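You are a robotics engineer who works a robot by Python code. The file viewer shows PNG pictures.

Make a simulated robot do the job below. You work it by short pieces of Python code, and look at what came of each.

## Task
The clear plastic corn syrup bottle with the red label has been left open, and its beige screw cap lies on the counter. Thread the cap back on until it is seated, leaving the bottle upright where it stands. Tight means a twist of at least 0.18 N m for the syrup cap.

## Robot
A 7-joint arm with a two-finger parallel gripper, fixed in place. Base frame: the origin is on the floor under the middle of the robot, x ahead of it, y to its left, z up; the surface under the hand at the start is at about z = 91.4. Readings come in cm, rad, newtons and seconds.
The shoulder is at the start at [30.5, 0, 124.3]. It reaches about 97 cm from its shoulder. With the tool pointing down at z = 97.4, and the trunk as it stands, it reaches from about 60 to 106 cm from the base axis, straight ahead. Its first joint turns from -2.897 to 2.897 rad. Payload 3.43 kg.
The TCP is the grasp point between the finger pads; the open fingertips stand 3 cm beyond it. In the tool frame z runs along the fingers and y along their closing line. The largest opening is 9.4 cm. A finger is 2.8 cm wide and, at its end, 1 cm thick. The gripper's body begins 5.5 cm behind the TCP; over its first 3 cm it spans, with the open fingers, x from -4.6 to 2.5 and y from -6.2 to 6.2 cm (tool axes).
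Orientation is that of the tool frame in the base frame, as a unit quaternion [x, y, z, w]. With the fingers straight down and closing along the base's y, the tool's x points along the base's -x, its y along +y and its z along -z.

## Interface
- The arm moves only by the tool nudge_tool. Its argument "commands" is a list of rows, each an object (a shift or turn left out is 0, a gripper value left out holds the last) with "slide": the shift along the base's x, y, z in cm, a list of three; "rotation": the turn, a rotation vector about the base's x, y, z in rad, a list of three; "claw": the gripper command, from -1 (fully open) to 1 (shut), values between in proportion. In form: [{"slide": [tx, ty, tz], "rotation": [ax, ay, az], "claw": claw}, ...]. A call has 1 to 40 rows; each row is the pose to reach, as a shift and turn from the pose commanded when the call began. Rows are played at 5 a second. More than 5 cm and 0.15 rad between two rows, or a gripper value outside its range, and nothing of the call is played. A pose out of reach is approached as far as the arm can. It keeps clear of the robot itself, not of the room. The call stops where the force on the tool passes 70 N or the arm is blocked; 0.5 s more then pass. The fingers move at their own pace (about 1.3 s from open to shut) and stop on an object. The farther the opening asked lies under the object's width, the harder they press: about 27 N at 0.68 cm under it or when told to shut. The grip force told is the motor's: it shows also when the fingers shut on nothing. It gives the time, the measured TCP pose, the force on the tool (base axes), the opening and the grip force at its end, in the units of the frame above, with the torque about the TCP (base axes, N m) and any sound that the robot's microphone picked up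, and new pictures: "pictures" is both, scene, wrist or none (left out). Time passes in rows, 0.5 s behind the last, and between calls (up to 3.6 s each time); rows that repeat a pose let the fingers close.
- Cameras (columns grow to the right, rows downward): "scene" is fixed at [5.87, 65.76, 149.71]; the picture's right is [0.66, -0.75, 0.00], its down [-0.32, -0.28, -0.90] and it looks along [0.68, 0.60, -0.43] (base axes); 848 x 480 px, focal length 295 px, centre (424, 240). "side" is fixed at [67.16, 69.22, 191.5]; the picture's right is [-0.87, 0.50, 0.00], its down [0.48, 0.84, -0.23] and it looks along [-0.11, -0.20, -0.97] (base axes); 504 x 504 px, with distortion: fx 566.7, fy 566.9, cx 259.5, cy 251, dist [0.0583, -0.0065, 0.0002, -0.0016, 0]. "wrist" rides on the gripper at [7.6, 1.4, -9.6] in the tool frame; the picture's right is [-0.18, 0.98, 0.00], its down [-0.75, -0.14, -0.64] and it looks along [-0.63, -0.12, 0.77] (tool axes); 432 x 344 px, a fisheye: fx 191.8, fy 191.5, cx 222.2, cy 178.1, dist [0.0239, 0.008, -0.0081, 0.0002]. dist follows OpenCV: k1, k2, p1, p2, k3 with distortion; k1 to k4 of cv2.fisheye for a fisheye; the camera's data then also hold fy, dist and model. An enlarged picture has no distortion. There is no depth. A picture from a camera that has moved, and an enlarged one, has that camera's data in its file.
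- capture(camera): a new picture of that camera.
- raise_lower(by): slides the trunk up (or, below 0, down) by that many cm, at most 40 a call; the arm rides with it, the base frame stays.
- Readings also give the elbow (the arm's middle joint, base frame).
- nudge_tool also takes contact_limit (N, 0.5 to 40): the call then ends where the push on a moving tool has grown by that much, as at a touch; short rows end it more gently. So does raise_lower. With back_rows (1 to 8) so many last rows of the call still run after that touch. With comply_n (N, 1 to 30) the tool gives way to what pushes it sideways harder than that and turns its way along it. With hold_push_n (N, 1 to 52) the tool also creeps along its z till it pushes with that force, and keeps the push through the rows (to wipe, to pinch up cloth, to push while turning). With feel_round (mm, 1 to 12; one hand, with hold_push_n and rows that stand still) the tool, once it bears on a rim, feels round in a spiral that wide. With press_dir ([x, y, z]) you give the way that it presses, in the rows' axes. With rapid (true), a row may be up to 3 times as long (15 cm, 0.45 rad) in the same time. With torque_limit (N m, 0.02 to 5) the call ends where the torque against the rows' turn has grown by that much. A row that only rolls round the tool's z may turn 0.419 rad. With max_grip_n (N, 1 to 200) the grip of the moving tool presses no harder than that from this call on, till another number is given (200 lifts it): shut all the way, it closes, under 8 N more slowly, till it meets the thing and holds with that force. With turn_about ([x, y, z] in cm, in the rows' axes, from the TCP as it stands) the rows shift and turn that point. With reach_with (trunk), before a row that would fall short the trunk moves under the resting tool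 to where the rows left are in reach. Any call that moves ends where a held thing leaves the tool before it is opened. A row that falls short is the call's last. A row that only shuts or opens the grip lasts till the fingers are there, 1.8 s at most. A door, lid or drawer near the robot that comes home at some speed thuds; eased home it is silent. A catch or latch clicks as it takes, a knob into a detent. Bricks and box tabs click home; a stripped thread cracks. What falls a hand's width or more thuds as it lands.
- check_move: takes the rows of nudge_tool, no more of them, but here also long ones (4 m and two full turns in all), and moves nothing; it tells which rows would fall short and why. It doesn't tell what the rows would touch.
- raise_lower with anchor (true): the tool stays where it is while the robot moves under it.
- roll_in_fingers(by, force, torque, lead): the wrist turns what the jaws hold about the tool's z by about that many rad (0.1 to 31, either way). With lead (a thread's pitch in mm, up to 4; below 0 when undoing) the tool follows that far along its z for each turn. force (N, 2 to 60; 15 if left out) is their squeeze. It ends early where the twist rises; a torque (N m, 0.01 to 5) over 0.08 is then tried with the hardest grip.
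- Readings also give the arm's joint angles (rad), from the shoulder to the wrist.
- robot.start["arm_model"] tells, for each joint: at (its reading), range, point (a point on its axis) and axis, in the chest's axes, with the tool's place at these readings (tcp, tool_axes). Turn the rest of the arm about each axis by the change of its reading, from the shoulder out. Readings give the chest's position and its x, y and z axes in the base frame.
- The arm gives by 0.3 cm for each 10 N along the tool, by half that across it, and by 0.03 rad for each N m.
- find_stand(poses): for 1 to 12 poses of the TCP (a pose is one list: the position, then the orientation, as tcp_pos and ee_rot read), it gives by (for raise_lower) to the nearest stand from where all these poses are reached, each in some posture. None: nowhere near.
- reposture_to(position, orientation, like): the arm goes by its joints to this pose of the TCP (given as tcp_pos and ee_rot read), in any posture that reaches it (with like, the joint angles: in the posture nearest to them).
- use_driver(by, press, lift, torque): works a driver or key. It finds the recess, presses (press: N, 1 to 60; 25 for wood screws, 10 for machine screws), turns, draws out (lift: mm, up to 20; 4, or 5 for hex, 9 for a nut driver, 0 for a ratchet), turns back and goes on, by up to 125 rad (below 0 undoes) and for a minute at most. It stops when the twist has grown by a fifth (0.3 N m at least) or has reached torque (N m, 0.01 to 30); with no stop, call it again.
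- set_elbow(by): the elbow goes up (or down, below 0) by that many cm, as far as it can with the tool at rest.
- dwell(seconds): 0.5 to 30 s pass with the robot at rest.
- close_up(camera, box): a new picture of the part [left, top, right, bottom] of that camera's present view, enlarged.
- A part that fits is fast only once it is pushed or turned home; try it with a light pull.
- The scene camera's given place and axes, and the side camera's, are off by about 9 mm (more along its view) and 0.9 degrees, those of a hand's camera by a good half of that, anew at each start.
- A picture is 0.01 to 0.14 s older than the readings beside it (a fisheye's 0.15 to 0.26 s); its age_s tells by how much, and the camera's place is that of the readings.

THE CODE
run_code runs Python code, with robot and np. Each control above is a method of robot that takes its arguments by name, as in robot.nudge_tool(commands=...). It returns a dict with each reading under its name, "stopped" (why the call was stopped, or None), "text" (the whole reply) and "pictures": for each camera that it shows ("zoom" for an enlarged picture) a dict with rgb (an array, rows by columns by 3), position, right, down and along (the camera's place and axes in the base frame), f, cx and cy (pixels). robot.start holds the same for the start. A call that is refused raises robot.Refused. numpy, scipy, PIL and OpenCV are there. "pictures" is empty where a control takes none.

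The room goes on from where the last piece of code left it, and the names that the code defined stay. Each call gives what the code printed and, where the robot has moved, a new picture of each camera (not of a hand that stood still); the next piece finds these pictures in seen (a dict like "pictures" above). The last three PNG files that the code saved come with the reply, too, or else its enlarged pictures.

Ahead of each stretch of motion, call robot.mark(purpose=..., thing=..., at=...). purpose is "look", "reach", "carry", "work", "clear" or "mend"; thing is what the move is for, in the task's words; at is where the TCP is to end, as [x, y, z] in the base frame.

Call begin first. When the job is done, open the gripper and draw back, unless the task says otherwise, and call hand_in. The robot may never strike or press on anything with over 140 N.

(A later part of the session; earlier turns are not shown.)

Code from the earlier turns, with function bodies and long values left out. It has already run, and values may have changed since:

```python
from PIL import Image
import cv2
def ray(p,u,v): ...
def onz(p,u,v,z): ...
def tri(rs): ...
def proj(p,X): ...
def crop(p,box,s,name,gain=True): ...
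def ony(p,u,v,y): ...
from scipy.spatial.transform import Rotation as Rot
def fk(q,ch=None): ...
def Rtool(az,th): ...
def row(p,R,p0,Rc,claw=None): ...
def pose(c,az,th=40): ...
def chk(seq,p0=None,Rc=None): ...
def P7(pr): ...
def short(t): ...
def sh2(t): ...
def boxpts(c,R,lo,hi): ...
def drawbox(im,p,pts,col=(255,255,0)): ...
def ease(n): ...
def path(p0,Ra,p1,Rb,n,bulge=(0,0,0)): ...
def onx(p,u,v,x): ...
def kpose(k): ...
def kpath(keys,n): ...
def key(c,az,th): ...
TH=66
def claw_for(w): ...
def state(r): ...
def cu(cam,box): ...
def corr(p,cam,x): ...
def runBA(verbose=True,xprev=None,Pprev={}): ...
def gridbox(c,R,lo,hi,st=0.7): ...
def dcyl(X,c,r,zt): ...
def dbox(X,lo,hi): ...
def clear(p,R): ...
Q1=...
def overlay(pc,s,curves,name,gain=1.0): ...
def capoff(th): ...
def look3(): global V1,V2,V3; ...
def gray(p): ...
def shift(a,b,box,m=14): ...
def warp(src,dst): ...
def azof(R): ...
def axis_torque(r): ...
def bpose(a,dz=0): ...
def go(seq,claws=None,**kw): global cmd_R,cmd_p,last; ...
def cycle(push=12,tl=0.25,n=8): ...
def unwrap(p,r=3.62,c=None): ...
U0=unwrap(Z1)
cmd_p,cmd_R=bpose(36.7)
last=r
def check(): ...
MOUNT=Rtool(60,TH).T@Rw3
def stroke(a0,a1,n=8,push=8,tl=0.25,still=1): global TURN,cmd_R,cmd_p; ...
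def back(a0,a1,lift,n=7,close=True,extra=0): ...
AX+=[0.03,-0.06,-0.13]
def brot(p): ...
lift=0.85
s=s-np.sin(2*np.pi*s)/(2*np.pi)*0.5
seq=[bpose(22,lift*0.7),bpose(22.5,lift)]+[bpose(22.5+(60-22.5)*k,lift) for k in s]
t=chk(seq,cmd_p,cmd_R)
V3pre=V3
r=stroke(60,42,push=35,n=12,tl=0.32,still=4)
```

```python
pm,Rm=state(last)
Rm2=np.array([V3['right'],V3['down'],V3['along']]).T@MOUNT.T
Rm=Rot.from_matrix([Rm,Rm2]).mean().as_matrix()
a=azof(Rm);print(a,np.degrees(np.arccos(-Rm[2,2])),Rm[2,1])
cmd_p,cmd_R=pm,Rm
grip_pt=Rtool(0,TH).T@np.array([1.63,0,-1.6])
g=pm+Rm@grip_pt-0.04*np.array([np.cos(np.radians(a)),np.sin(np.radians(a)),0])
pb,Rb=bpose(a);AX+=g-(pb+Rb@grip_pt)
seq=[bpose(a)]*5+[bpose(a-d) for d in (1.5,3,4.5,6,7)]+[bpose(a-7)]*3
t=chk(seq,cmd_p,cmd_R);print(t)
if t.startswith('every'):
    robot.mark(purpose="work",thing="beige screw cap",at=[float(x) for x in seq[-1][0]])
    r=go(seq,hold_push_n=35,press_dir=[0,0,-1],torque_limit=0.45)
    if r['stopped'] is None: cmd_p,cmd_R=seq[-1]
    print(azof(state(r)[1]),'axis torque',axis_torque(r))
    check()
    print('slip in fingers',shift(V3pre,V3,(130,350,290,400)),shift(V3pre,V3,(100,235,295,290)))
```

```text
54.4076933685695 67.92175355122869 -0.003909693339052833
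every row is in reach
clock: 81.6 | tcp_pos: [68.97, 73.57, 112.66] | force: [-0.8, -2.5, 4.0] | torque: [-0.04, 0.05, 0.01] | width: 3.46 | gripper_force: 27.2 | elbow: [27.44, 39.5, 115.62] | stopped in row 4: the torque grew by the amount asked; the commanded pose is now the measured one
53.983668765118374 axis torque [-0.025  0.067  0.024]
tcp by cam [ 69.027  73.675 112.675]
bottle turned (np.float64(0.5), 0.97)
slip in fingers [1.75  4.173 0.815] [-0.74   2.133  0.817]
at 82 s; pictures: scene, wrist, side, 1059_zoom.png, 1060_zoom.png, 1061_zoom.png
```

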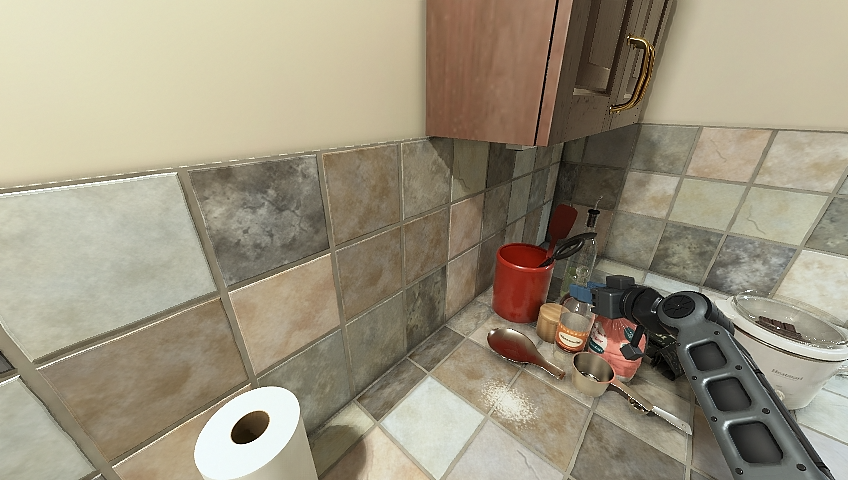

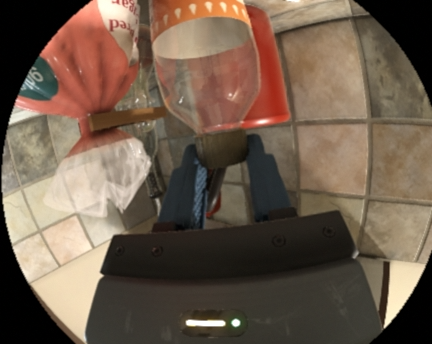

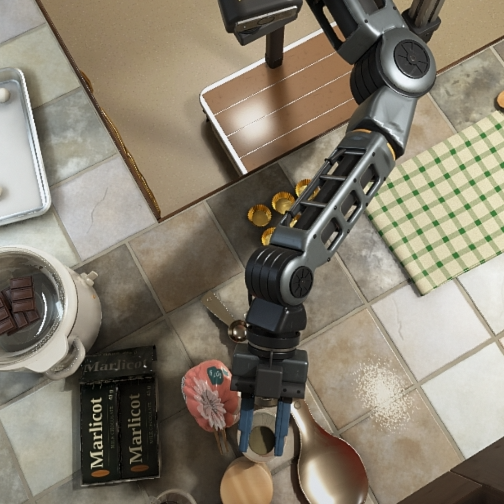

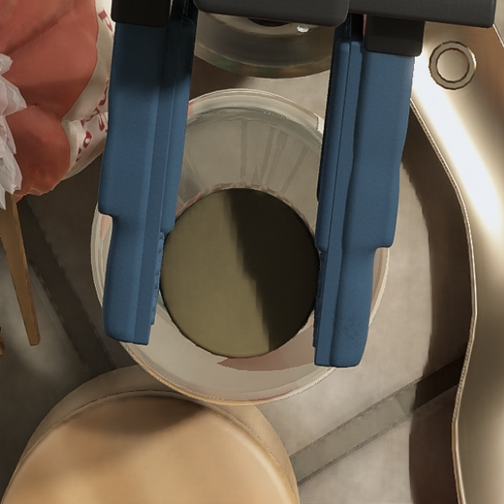

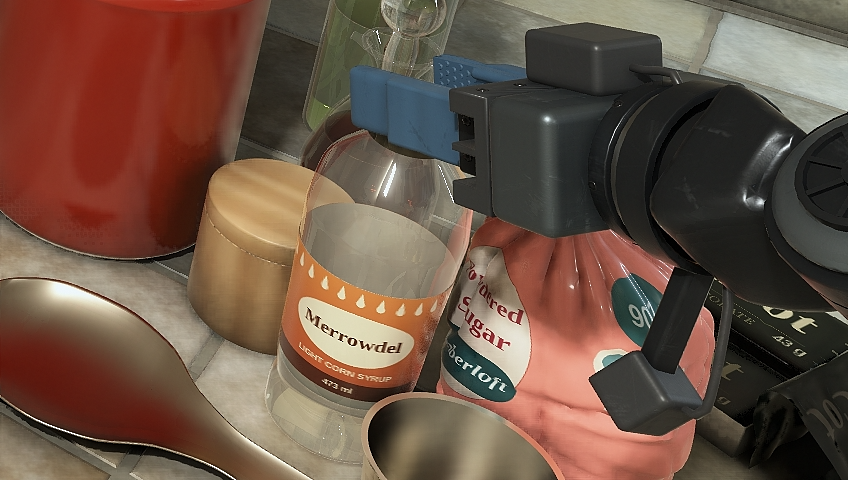

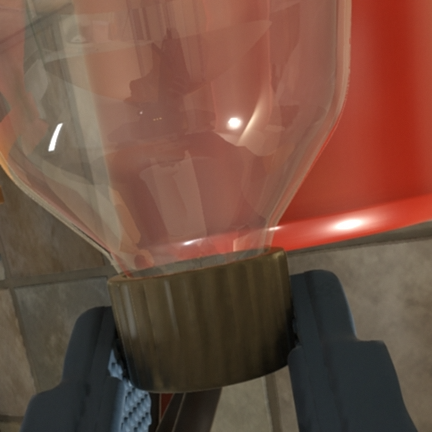

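```python
pm,Rm=state(last)
Rm2=np.array([V3['right'],V3['down'],V3['along']]).T@MOUNT.T
Rm=Rot.from_matrix([Rm,Rm2]).mean().as_matrix()
a=azof(Rm);print(a,np.degrees(np.arccos(-Rm[2,2])),Rm[2,1])
cmd_p,cmd_R=pm,Rm
g=pm+Rm@grip_pt+np.array([-0.07,-0.08,0])
pb,Rb=bpose(a);AX+=g-(pb+Rb@grip_pt)
seq=[bpose(a)]*5+[bpose(a-d) for d in (1.5,3,4.5,6,7.5)]+[bpose(a-7.5)]*2
t=chk(seq,cmd_p,cmd_R);print(t)
if t.startswith('every'):
    robot.mark(purpose="work",thing="beige screw cap",at=[float(x) for x in seq[-1][0]])
    r=go(seq,hold_push_n=35,press_dir=[0,0,-1])
    if r['stopped'] is None: cmd_p,cmd_R=seq[-1]
    print(azof(state(r)[1]),np.degrees(np.arccos(-state(r)[1][2,2])),'axis torque',axis_torque(r))
    check()
    print('slip in fingers',shift(V3pre,V3,(130,350,290,400)),shift(V3pre,V3,(100,235,295,290)))
```

```text
54.13640737771236 67.86099065523469 0.0017100977017933672
every row is in reach
clock: 84.2 | tcp_pos: [68.67, 73.73, 112.48] | force: [2.2, 0.1, 33.8] | mean force: [0.63, 0.83, 33.14] | torque: [0.4, -0.46, 0.31] | width: 3.46 | gripper_force: 27.0 | elbow: [26.18, 39.34, 116.01]
46.875062205929254 68.26210805306117 axis torque [-0.036  0.002  0.337]
tcp by cam [ 68.754  73.734 112.497]
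bottle turned (np.float64(0.5), 0.97)
slip in fingers [3.04  9.573 0.623] [0.14  9.355 0.821]
at 84 s; pictures: scene, wrist, side, 1065_zoom.png, 1066_zoom.png, 1067_zoom.png
```

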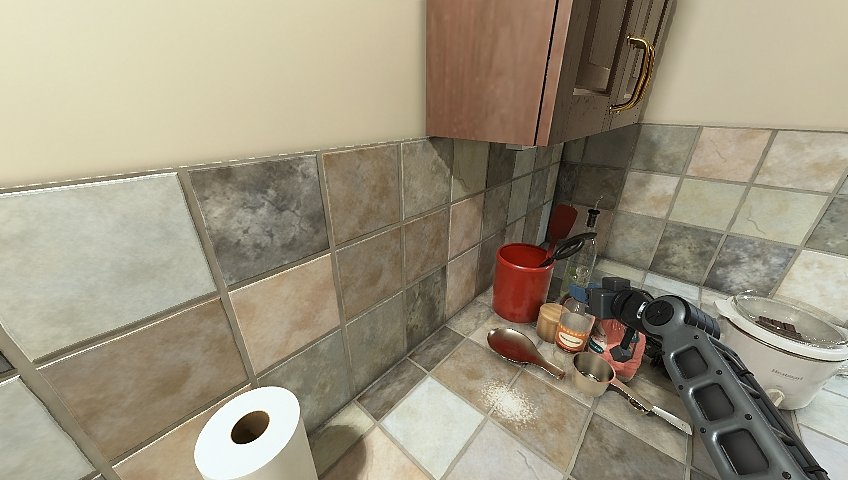

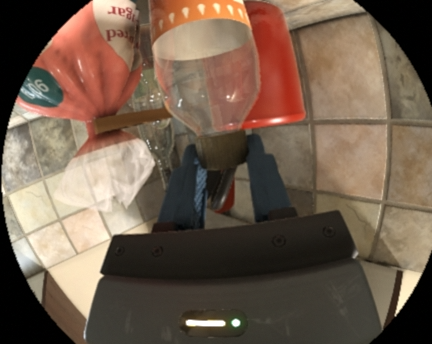

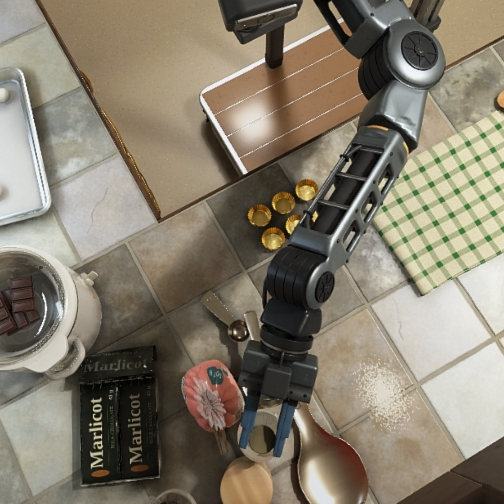

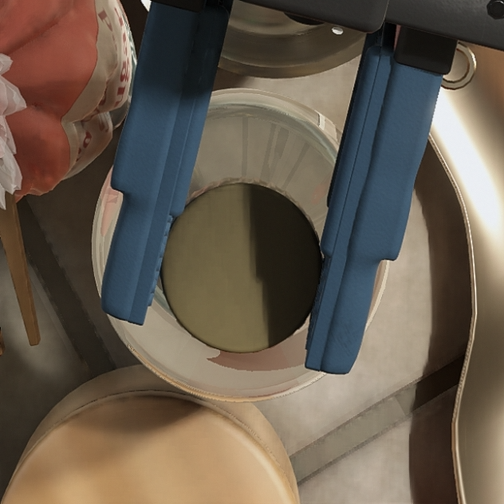

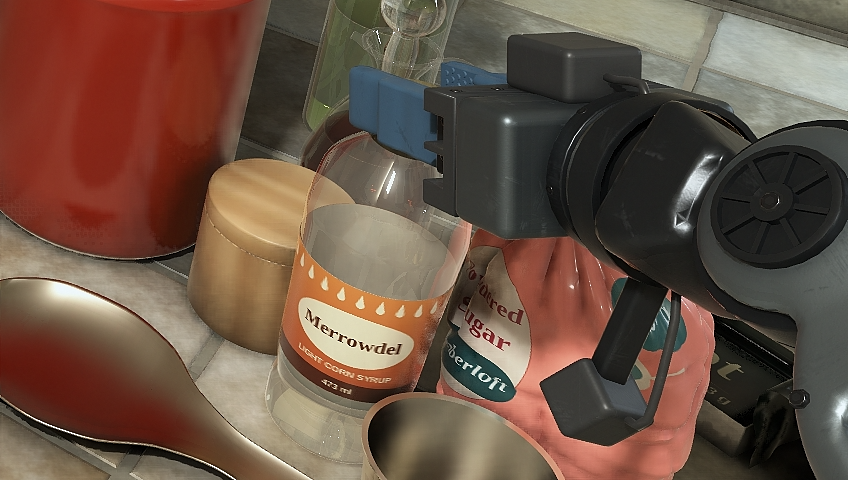

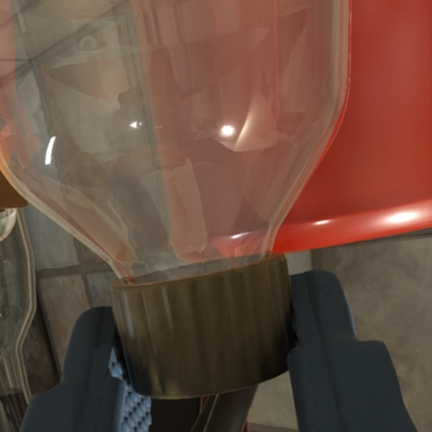

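```python
a=azof(cmd_R);h=np.array([np.cos(np.radians(a)),np.sin(np.radians(a)),0]);U=np.array([0,0,1.])
base=cmd_p+1.65*U
seq=[(cmd_p+0.8*U,cmd_R),(cmd_p+1.4*U,cmd_R),(base,cmd_R),(base,cmd_R)];cl=[1,1,1,claw_for(5.2)]
for k in ease(12):
    seq.append((base-13*h*k**1.3+6*U*k**0.8,cmd_R));cl.append(claw_for(5.2) if k<0.6 else -1)
off=state(last)[0]-base
for p,R in seq[4::2]: print(p+off,{k:v for k,v in clear(p+off,R).items() if k in('bag','mcup')})
t=chk(seq,cmd_p,cmd_R);print(t)
if t.startswith('every'):
    robot.mark(purpose="clear",thing="corn syrup bottle with its cap",at=[float(x) for x in seq[-1][0]+off])
    r=go(seq,cl)
    V1=cu('side',[222,395,306,479]);V2=cu('scene',[535,270,635,370])
    u,v=proj(robot.capture(camera='wrist')['pictures']['wrist'],[69.9,74.9,110.5])[0]
    V3=cu('wrist',[u-36,v-36,u+36,v+36])
    print('bottle turned',brot(V2),'shift px',shift(Q1,V1,(190,80,310,118)))
    for n,hh in zip('abc',(V1,V2,V3)): Image.fromarray(hh['rgb']).save(n+'.png')
```

```text
[ 68.63   73.687 112.696] {'mcup': (9.2, 'cam'), 'bag': (1.4, 'fing')}
[ 68.135  73.164 113.541] {'mcup': (10.2, 'cam'), 'bag': (1.4, 'fing')}
[ 66.398  71.325 115.065] {'mcup': (12.2, 'cam'), 'bag': (1.7, 'fing')}
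[ 63.561  68.321 116.736] {'mcup': (15.2, 'cap'), 'bag': (4.2, 'fing')}
[ 61.052  65.663 117.923] {'mcup': (16.4, 'cap'), 'bag': (7.4, 'fing')}
[ 59.926  64.471 118.405] {'mcup': (16.9, 'cap'), 'bag': (8.9, 'fing')}
every row is in reach
clock: 88.1 | tcp_pos: [59.91, 64.27, 118.3] | force: [0.7, 0.0, -0.1] | torque: [0.01, 0.01, 0.04] | width: 9.36 | gripper_force: 0.0 | elbow: [15.05, 36.88, 117.5]
bottle turned (np.float64(0.5), 0.96) shift px [-4.83  -1.22   0.988]
at 88 s; pictures: scene, wrist, side, a.png, b.png, c.png
```

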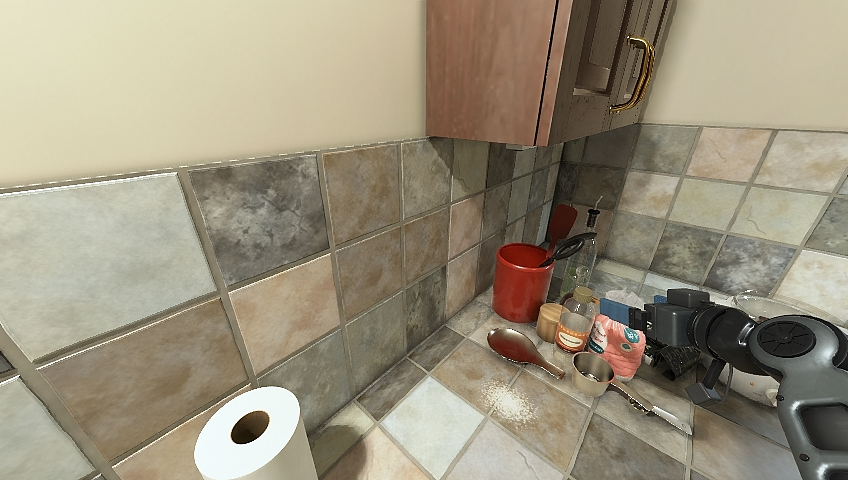

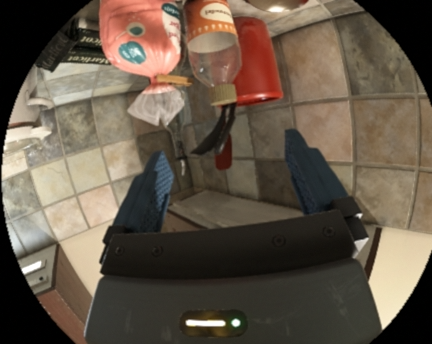

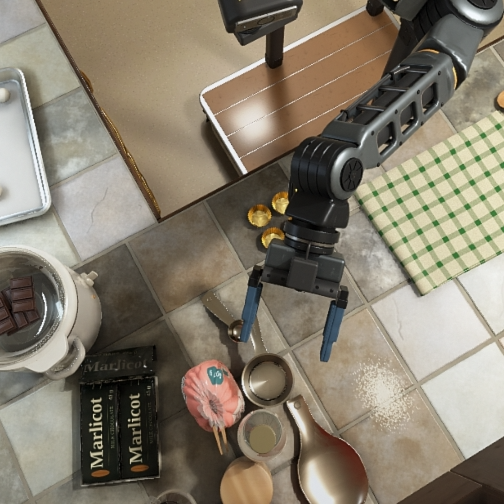

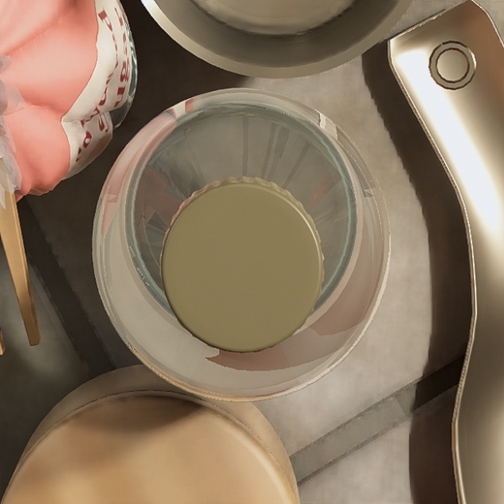

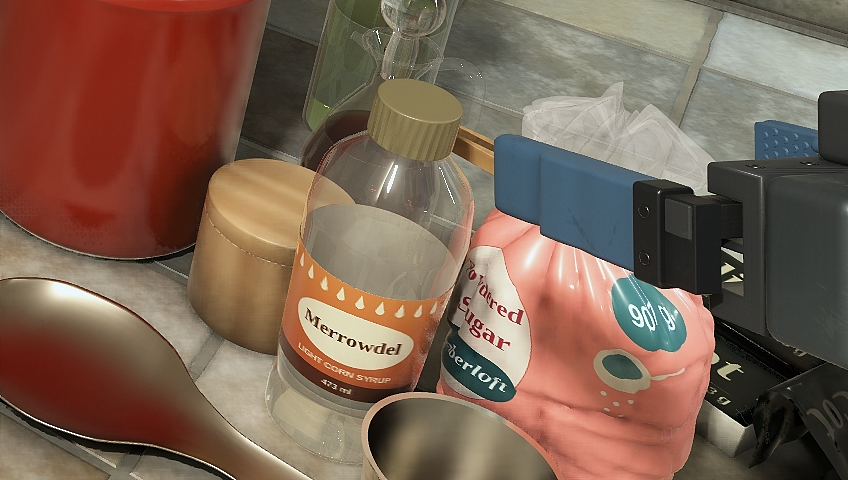

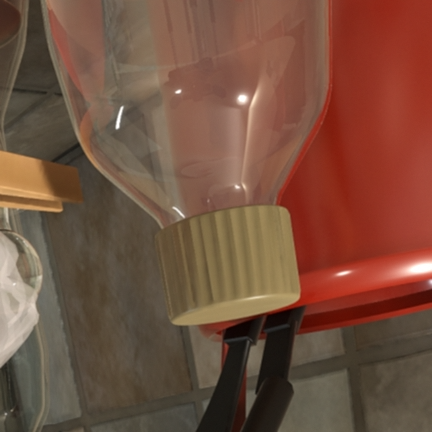

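Request:
hand_in()

```text
Handed in.
```

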